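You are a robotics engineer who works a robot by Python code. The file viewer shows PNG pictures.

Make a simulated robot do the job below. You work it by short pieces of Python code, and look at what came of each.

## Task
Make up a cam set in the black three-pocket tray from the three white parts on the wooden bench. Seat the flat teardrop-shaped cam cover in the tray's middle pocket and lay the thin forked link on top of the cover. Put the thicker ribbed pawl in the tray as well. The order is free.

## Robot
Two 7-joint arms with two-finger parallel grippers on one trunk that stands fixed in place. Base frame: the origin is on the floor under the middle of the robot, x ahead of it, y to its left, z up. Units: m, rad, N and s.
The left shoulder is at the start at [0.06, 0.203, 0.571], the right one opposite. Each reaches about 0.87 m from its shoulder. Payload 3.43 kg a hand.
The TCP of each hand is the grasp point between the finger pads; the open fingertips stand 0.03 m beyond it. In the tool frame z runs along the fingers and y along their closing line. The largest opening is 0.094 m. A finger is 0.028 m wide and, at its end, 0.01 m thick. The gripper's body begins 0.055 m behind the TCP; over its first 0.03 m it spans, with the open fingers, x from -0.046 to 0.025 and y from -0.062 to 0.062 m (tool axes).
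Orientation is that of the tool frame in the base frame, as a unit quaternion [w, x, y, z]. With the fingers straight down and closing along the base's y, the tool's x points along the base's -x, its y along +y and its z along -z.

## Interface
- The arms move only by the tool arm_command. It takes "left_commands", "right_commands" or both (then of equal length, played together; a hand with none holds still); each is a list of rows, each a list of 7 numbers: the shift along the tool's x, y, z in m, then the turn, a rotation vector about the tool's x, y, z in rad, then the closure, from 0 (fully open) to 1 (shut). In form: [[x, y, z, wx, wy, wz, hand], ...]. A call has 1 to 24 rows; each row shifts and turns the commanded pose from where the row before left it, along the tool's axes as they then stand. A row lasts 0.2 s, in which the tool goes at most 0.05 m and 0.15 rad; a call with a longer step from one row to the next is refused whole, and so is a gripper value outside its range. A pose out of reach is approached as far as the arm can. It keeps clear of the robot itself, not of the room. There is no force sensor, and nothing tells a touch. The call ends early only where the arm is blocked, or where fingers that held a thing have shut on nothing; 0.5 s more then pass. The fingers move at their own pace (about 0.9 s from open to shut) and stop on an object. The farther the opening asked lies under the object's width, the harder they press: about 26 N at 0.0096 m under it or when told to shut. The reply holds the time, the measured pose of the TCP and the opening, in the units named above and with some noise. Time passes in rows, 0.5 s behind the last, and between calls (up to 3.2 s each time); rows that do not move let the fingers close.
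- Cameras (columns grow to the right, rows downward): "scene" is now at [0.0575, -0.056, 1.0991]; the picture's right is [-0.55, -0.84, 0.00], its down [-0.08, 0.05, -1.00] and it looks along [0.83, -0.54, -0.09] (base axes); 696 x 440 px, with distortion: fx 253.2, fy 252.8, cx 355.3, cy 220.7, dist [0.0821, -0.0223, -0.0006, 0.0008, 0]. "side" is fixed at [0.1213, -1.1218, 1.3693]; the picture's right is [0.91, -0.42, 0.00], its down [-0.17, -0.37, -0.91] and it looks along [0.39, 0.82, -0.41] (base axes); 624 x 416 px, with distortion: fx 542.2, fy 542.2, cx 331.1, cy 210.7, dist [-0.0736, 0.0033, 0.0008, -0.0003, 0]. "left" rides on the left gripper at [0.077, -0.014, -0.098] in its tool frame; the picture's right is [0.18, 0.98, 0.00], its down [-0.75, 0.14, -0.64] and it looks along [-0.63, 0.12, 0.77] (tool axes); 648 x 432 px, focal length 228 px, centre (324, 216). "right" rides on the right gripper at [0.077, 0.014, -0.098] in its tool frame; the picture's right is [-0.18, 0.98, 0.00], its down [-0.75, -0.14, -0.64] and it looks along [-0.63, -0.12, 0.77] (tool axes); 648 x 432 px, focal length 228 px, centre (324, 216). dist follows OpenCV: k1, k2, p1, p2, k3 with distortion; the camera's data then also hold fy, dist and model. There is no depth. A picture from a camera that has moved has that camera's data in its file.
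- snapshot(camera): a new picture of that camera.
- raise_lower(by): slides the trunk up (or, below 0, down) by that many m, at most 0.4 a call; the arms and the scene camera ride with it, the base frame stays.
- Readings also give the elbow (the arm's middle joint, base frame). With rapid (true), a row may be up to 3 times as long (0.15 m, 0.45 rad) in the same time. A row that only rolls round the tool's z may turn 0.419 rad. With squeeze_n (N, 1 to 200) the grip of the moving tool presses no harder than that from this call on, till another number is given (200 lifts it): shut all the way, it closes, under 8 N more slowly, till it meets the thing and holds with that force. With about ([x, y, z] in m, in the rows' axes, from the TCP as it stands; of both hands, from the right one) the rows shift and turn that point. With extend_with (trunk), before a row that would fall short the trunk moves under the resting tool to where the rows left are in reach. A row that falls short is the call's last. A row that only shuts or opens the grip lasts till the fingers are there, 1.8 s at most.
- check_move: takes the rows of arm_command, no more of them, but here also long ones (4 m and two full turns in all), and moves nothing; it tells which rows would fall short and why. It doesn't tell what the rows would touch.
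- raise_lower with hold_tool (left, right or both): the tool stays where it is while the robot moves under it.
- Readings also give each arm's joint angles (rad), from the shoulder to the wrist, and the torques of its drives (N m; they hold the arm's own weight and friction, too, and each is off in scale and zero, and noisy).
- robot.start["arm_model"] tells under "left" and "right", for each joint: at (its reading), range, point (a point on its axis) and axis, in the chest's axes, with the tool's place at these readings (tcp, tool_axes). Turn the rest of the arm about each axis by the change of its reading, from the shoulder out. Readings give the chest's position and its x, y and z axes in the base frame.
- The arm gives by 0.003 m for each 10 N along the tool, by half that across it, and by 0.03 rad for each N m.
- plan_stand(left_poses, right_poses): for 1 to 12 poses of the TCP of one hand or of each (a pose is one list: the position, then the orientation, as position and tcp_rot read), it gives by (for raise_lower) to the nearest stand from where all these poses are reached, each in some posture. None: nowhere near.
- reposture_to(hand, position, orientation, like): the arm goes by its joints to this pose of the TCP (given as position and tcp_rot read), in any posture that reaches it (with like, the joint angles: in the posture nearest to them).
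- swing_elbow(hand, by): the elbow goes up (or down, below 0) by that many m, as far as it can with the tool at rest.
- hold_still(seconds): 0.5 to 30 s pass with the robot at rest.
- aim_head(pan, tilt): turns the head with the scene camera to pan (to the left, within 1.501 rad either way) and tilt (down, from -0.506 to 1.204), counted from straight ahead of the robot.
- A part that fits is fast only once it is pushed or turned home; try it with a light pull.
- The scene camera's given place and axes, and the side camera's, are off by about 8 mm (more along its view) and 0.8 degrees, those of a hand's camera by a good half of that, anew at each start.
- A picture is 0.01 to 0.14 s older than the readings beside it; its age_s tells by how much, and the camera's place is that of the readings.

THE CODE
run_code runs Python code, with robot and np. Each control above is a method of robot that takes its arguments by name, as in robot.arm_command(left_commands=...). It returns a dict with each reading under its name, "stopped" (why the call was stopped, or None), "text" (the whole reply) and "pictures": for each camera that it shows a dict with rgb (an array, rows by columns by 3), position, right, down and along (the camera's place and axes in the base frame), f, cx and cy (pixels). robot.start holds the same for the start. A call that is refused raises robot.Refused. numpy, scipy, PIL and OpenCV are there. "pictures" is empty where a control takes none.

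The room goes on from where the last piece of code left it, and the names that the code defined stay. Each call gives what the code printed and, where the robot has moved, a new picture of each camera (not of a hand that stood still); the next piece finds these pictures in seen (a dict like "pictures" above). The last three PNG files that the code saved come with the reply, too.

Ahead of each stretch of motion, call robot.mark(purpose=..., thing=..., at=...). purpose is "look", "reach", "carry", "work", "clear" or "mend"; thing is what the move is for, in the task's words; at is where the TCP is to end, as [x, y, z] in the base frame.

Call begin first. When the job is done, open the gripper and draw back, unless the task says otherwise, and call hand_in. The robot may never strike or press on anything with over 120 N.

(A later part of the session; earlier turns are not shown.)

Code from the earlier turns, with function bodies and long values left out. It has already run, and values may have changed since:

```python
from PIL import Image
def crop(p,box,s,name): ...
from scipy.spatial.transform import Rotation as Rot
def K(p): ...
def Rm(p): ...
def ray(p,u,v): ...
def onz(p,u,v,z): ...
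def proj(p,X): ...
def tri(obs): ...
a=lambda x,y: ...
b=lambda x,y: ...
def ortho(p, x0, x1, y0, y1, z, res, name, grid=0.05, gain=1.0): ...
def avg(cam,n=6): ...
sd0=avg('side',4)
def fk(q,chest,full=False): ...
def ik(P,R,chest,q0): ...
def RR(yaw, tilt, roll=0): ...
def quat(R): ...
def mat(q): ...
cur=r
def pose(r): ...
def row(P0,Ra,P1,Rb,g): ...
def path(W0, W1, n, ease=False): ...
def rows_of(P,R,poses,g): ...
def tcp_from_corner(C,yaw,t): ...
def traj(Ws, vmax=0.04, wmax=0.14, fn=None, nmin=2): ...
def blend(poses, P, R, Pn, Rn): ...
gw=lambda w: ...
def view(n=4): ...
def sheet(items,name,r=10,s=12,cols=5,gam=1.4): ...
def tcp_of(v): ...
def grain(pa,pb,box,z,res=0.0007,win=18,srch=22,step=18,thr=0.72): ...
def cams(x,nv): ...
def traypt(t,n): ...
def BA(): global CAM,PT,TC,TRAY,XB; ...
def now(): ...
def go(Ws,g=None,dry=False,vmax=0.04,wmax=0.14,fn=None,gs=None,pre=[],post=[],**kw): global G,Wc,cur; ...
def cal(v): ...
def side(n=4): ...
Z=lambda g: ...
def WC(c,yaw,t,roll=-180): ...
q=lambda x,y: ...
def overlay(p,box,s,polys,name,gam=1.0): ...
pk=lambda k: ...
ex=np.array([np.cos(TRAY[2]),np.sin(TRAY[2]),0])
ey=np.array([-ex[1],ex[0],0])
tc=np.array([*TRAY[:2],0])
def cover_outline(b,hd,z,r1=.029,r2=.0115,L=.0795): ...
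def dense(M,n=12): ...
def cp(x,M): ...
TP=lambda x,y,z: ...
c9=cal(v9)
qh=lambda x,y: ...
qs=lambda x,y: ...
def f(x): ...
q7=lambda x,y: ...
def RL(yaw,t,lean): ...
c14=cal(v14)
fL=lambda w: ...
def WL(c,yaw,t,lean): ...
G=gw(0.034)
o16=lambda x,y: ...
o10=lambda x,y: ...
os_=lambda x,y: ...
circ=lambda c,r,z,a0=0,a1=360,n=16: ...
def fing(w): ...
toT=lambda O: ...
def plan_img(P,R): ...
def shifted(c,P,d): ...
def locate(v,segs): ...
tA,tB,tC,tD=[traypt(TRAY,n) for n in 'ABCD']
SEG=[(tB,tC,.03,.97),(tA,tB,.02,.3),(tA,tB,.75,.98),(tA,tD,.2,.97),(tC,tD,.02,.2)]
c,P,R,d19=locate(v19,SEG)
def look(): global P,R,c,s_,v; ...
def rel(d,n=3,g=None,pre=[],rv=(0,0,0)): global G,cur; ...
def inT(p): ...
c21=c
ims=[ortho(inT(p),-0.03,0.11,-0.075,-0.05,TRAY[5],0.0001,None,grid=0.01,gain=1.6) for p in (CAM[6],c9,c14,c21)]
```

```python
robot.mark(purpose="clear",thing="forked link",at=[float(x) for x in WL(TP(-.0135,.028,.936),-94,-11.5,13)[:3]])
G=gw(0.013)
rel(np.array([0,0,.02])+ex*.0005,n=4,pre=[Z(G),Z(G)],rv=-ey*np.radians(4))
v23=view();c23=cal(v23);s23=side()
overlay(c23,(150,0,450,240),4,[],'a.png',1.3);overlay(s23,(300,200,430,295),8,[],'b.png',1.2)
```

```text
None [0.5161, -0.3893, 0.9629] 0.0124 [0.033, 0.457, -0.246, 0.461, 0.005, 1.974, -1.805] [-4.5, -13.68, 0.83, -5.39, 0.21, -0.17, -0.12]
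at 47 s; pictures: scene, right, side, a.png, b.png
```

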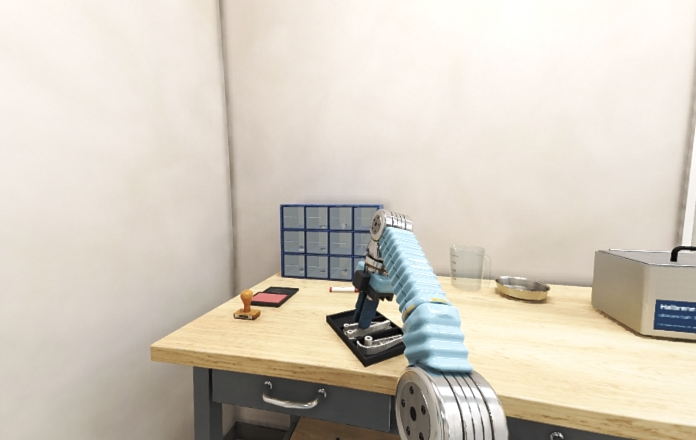

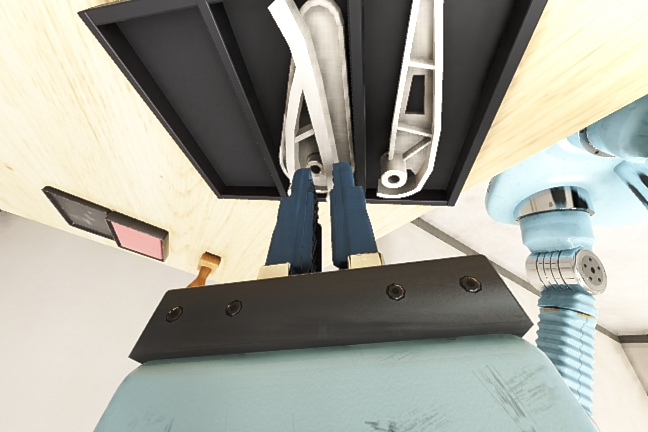

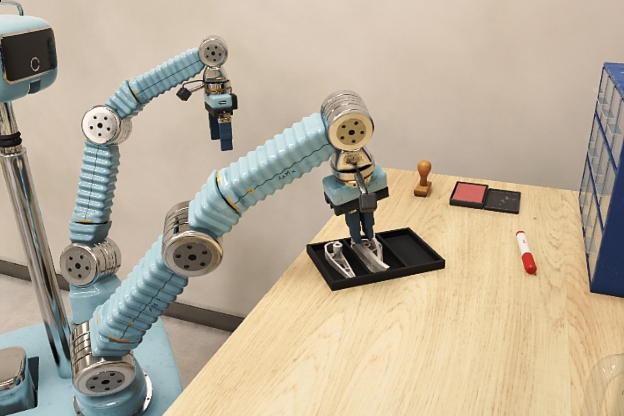

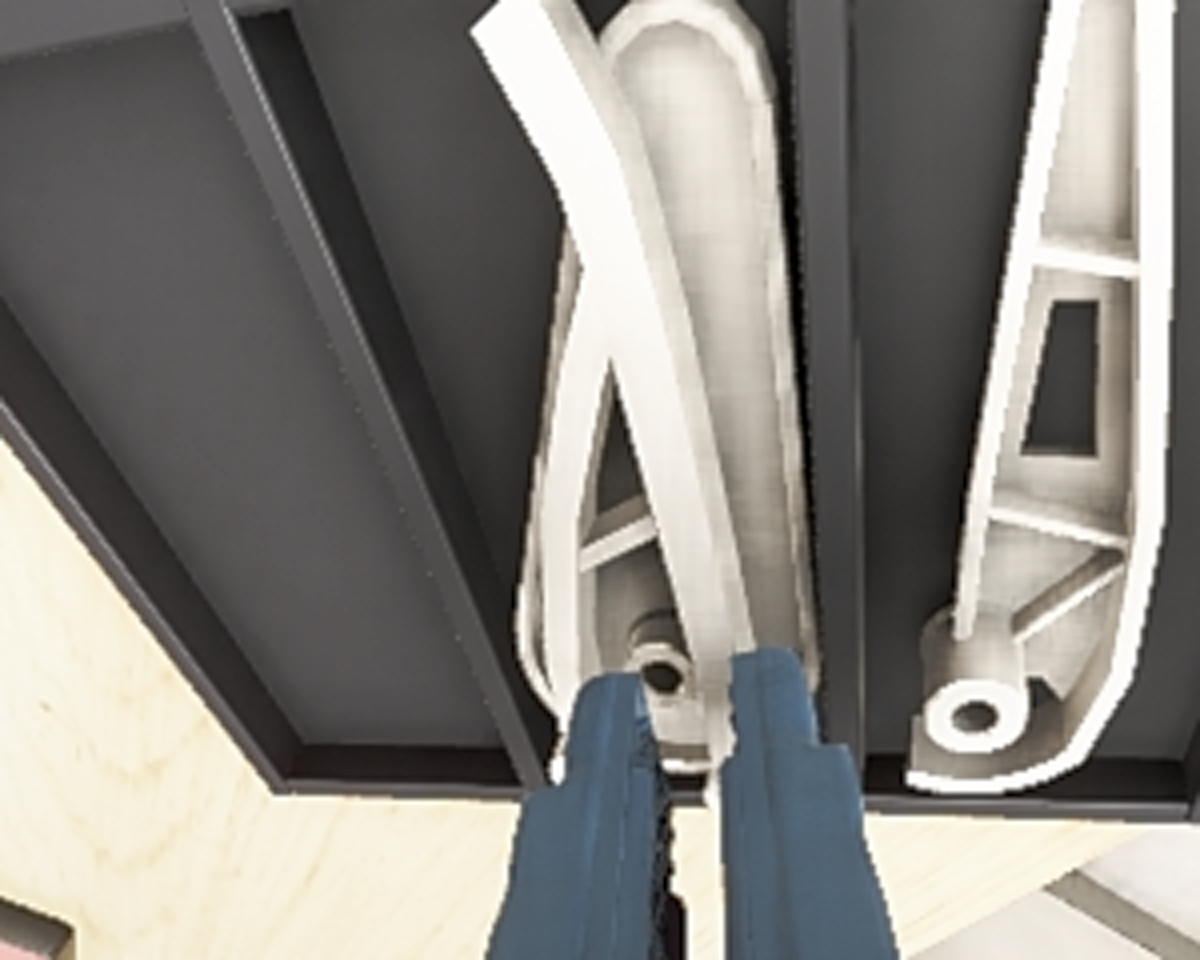

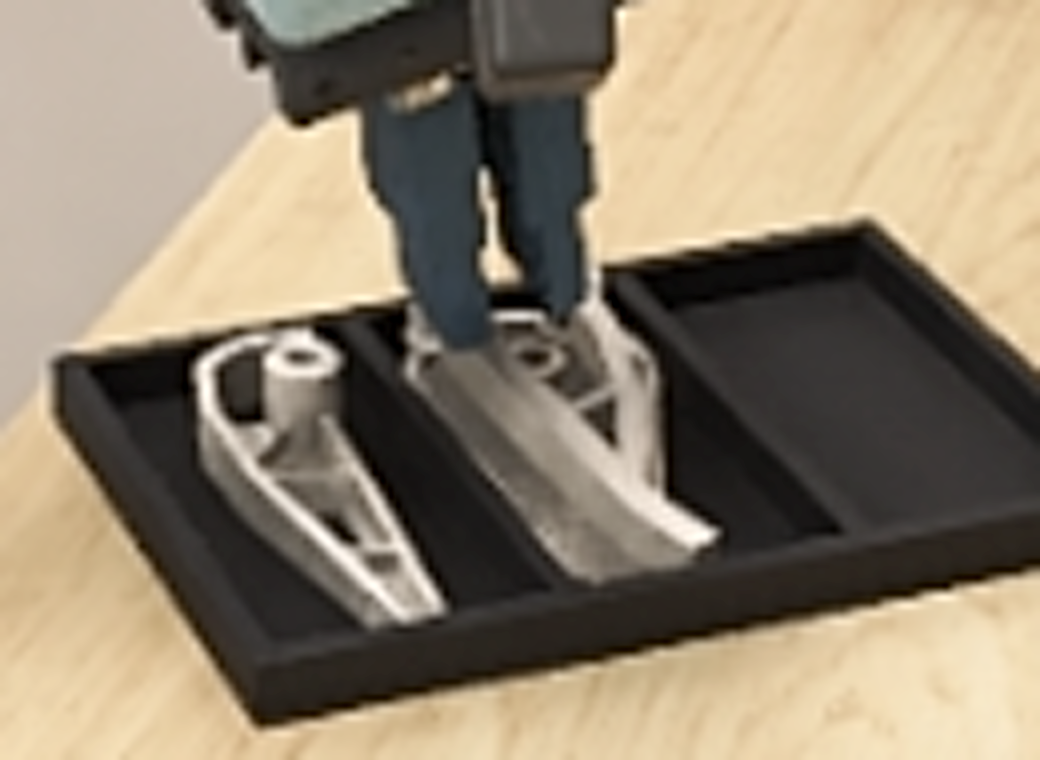

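```python
P,R=now();Wc=[*P,-94,-11.5,12.5]
robot.mark(purpose="clear",thing="tray with the cam set",at=[0.44,-0.345,1.03])
go([[0.485,-0.378,1.0,-88,-2,16],[0.44,-0.345,1.03,-75,20,16]],fn=fL,g=0.0,gs=[0.25,1.0],vmax=0.03)
v24=view();c24=cal(v24);s24=side(8)
ortho(inT(c24),-0.11,0.11,-0.08,0.08,0.915,0.0002,'a.png',grid=0,gain=1.0)
overlay(s24,(300,215,450,295),8,[],'b.png',1.0)
```

```text
6 rows; pos [ 0.4382 -0.3446  1.0302] read [0.4401, -0.3434, 1.031] err [-0.0018  0.0004  0.0002] rot err [ 0.0001 -0.0068 -0.0029] 
corner [ 0.4465 -0.3395  0.9985] w 0.0942 q [-0.478, 0.068, -0.195, 1.021, -0.684, 1.773, -1.801] tq [-3.28, -4.99, 2.22, -5.58, -0.44, -0.34, -0.05] chest [0.0014, -0.0013, 0.6949]
at 49 s; pictures: scene, right, side, a.png, b.png
```

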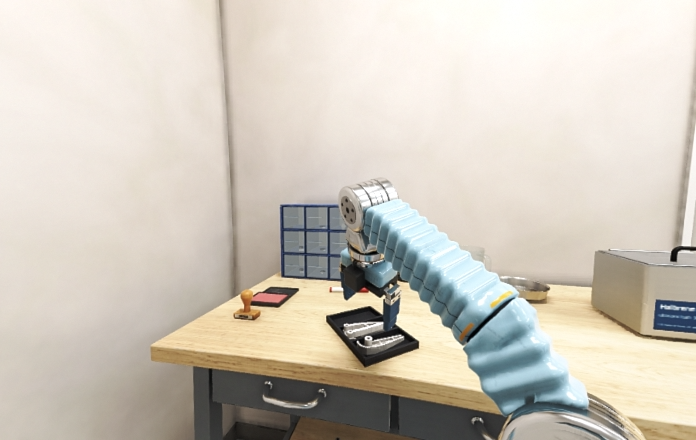

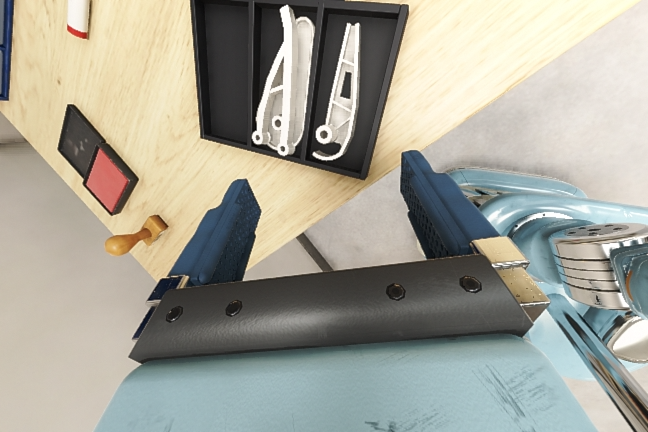

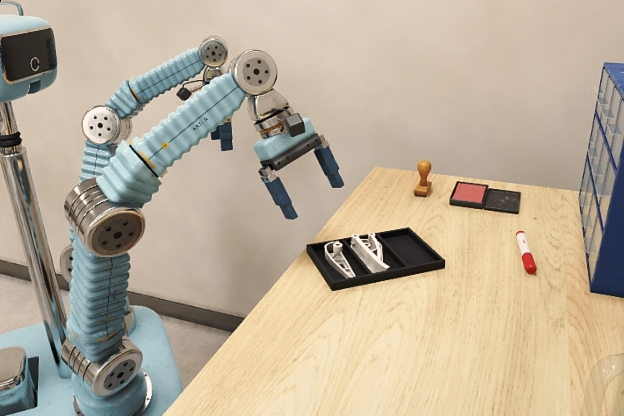

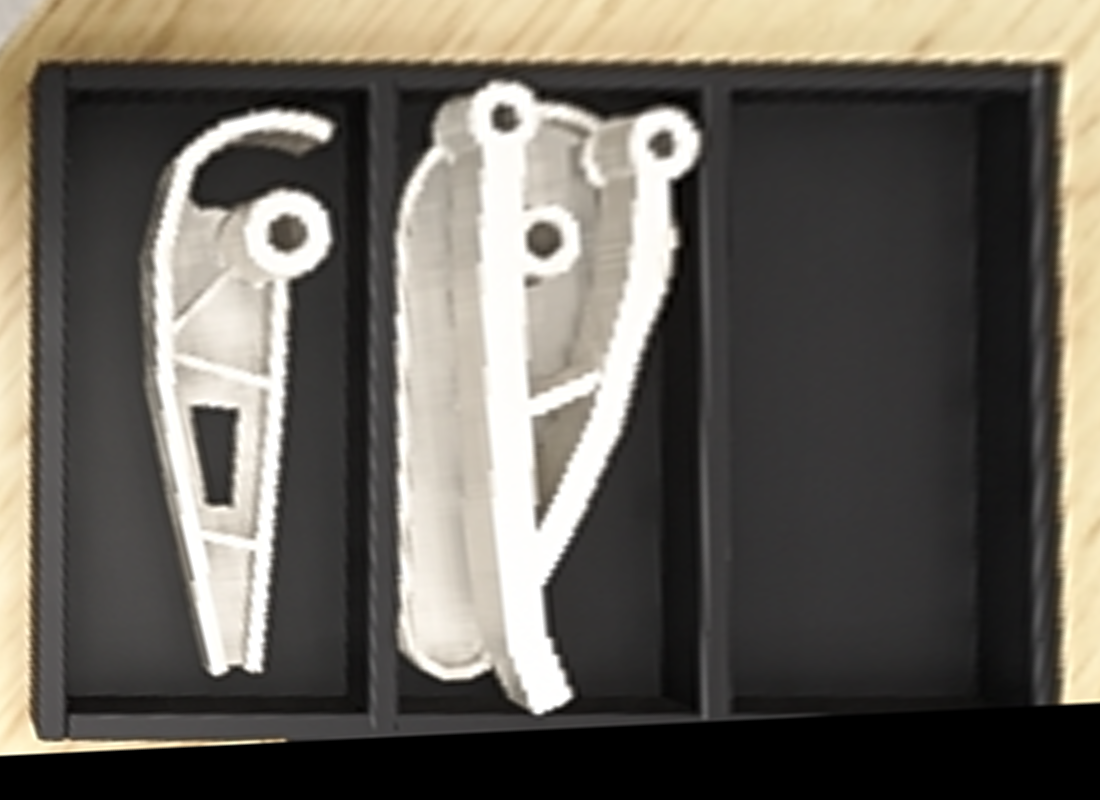

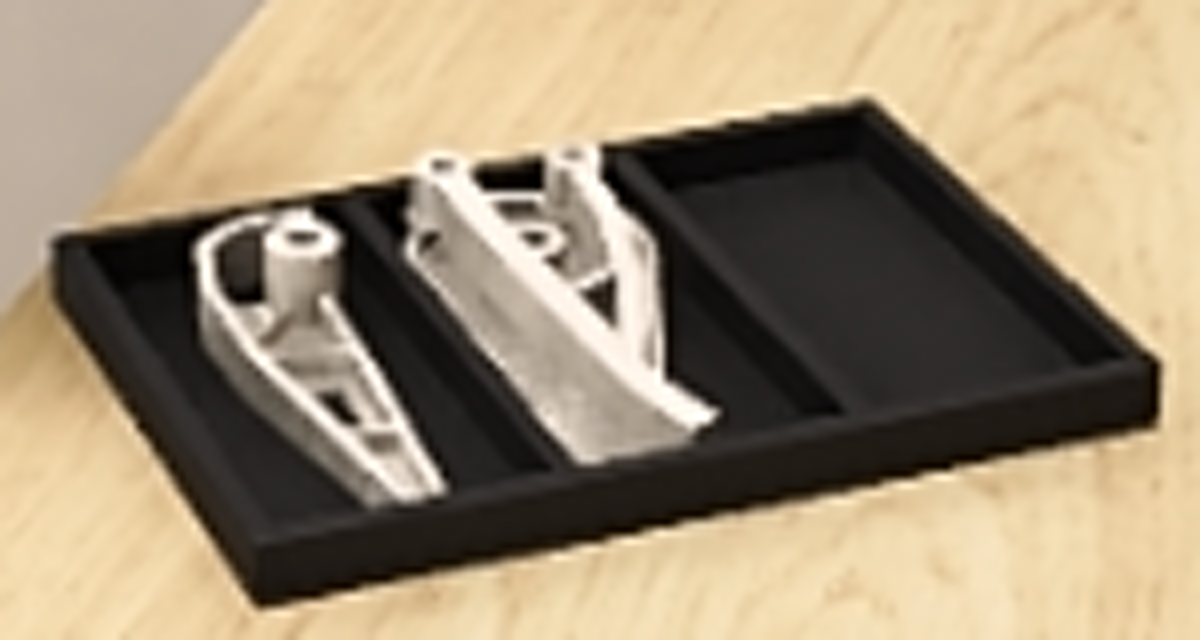

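```python
oh=lambda x,y:proj(inT(c24),[-0.11+x*.0002,0.08-y*.0002,.915])[0]
sq=lambda x,y:(300+x/8-.5,215+y/8-.5)
for n,h,s in (('link eye 1',(505,116),(440,164)),('link eye 2',(665,143),(572,154)),('cover boss',(542,239),(535,239)),('link tail',(572,696),(718,413)),('pawl boss',(287,233),(303,237))):
    X,e=tri([(c24,*oh(*h)),(s24,*sq(*s))]);print(n,toT(X[None])[0],e)
Image.fromarray(np.hstack([sd0['rgb'][140:,290:],s24['rgb'][140:,290:]])).resize((1336,552),Image.BICUBIC).save('a.png')
```

```text
link eye 1 [-0.0143  0.0546  0.9244] [0.0002, 0.0002]
link eye 2 [0.0162 0.0495 0.9242] [0.0005, 0.0005]
cover boss [-0.0006  0.0324  0.9136] [0.0002, 0.0002]
link tail [ 0.0021 -0.0582  0.9183] [0.0003, 0.0003]
pawl boss [-0.0557  0.0322  0.9245] [0.0001, 0.0001]
at 49 s; pictures: a.png
```

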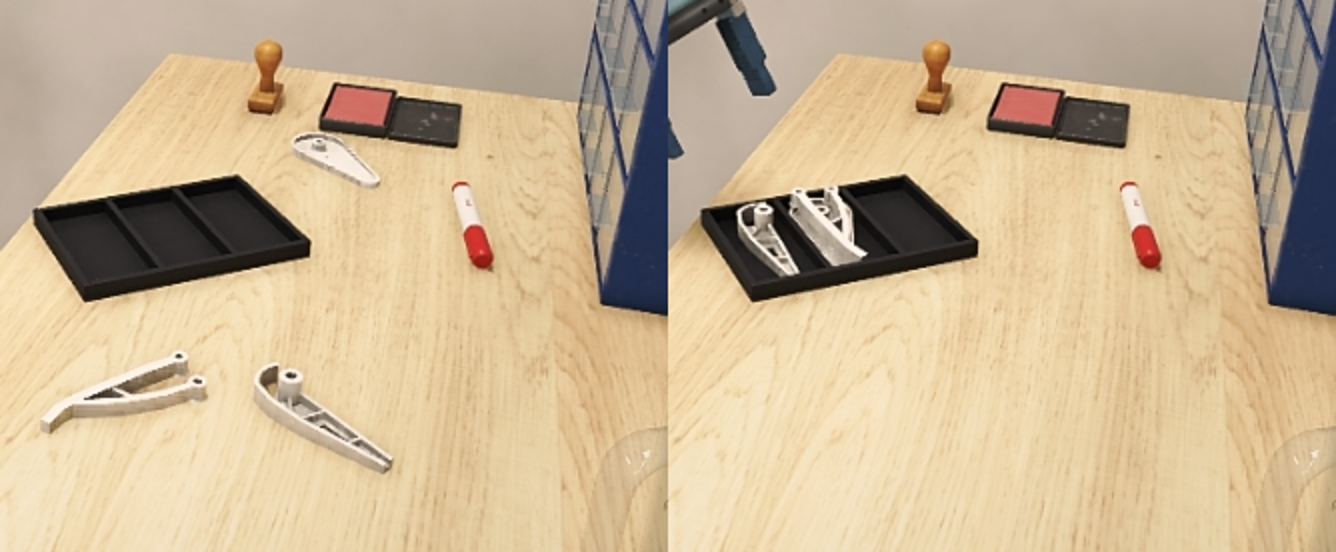

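Request:
hand_in()

```text
Handed in.
```

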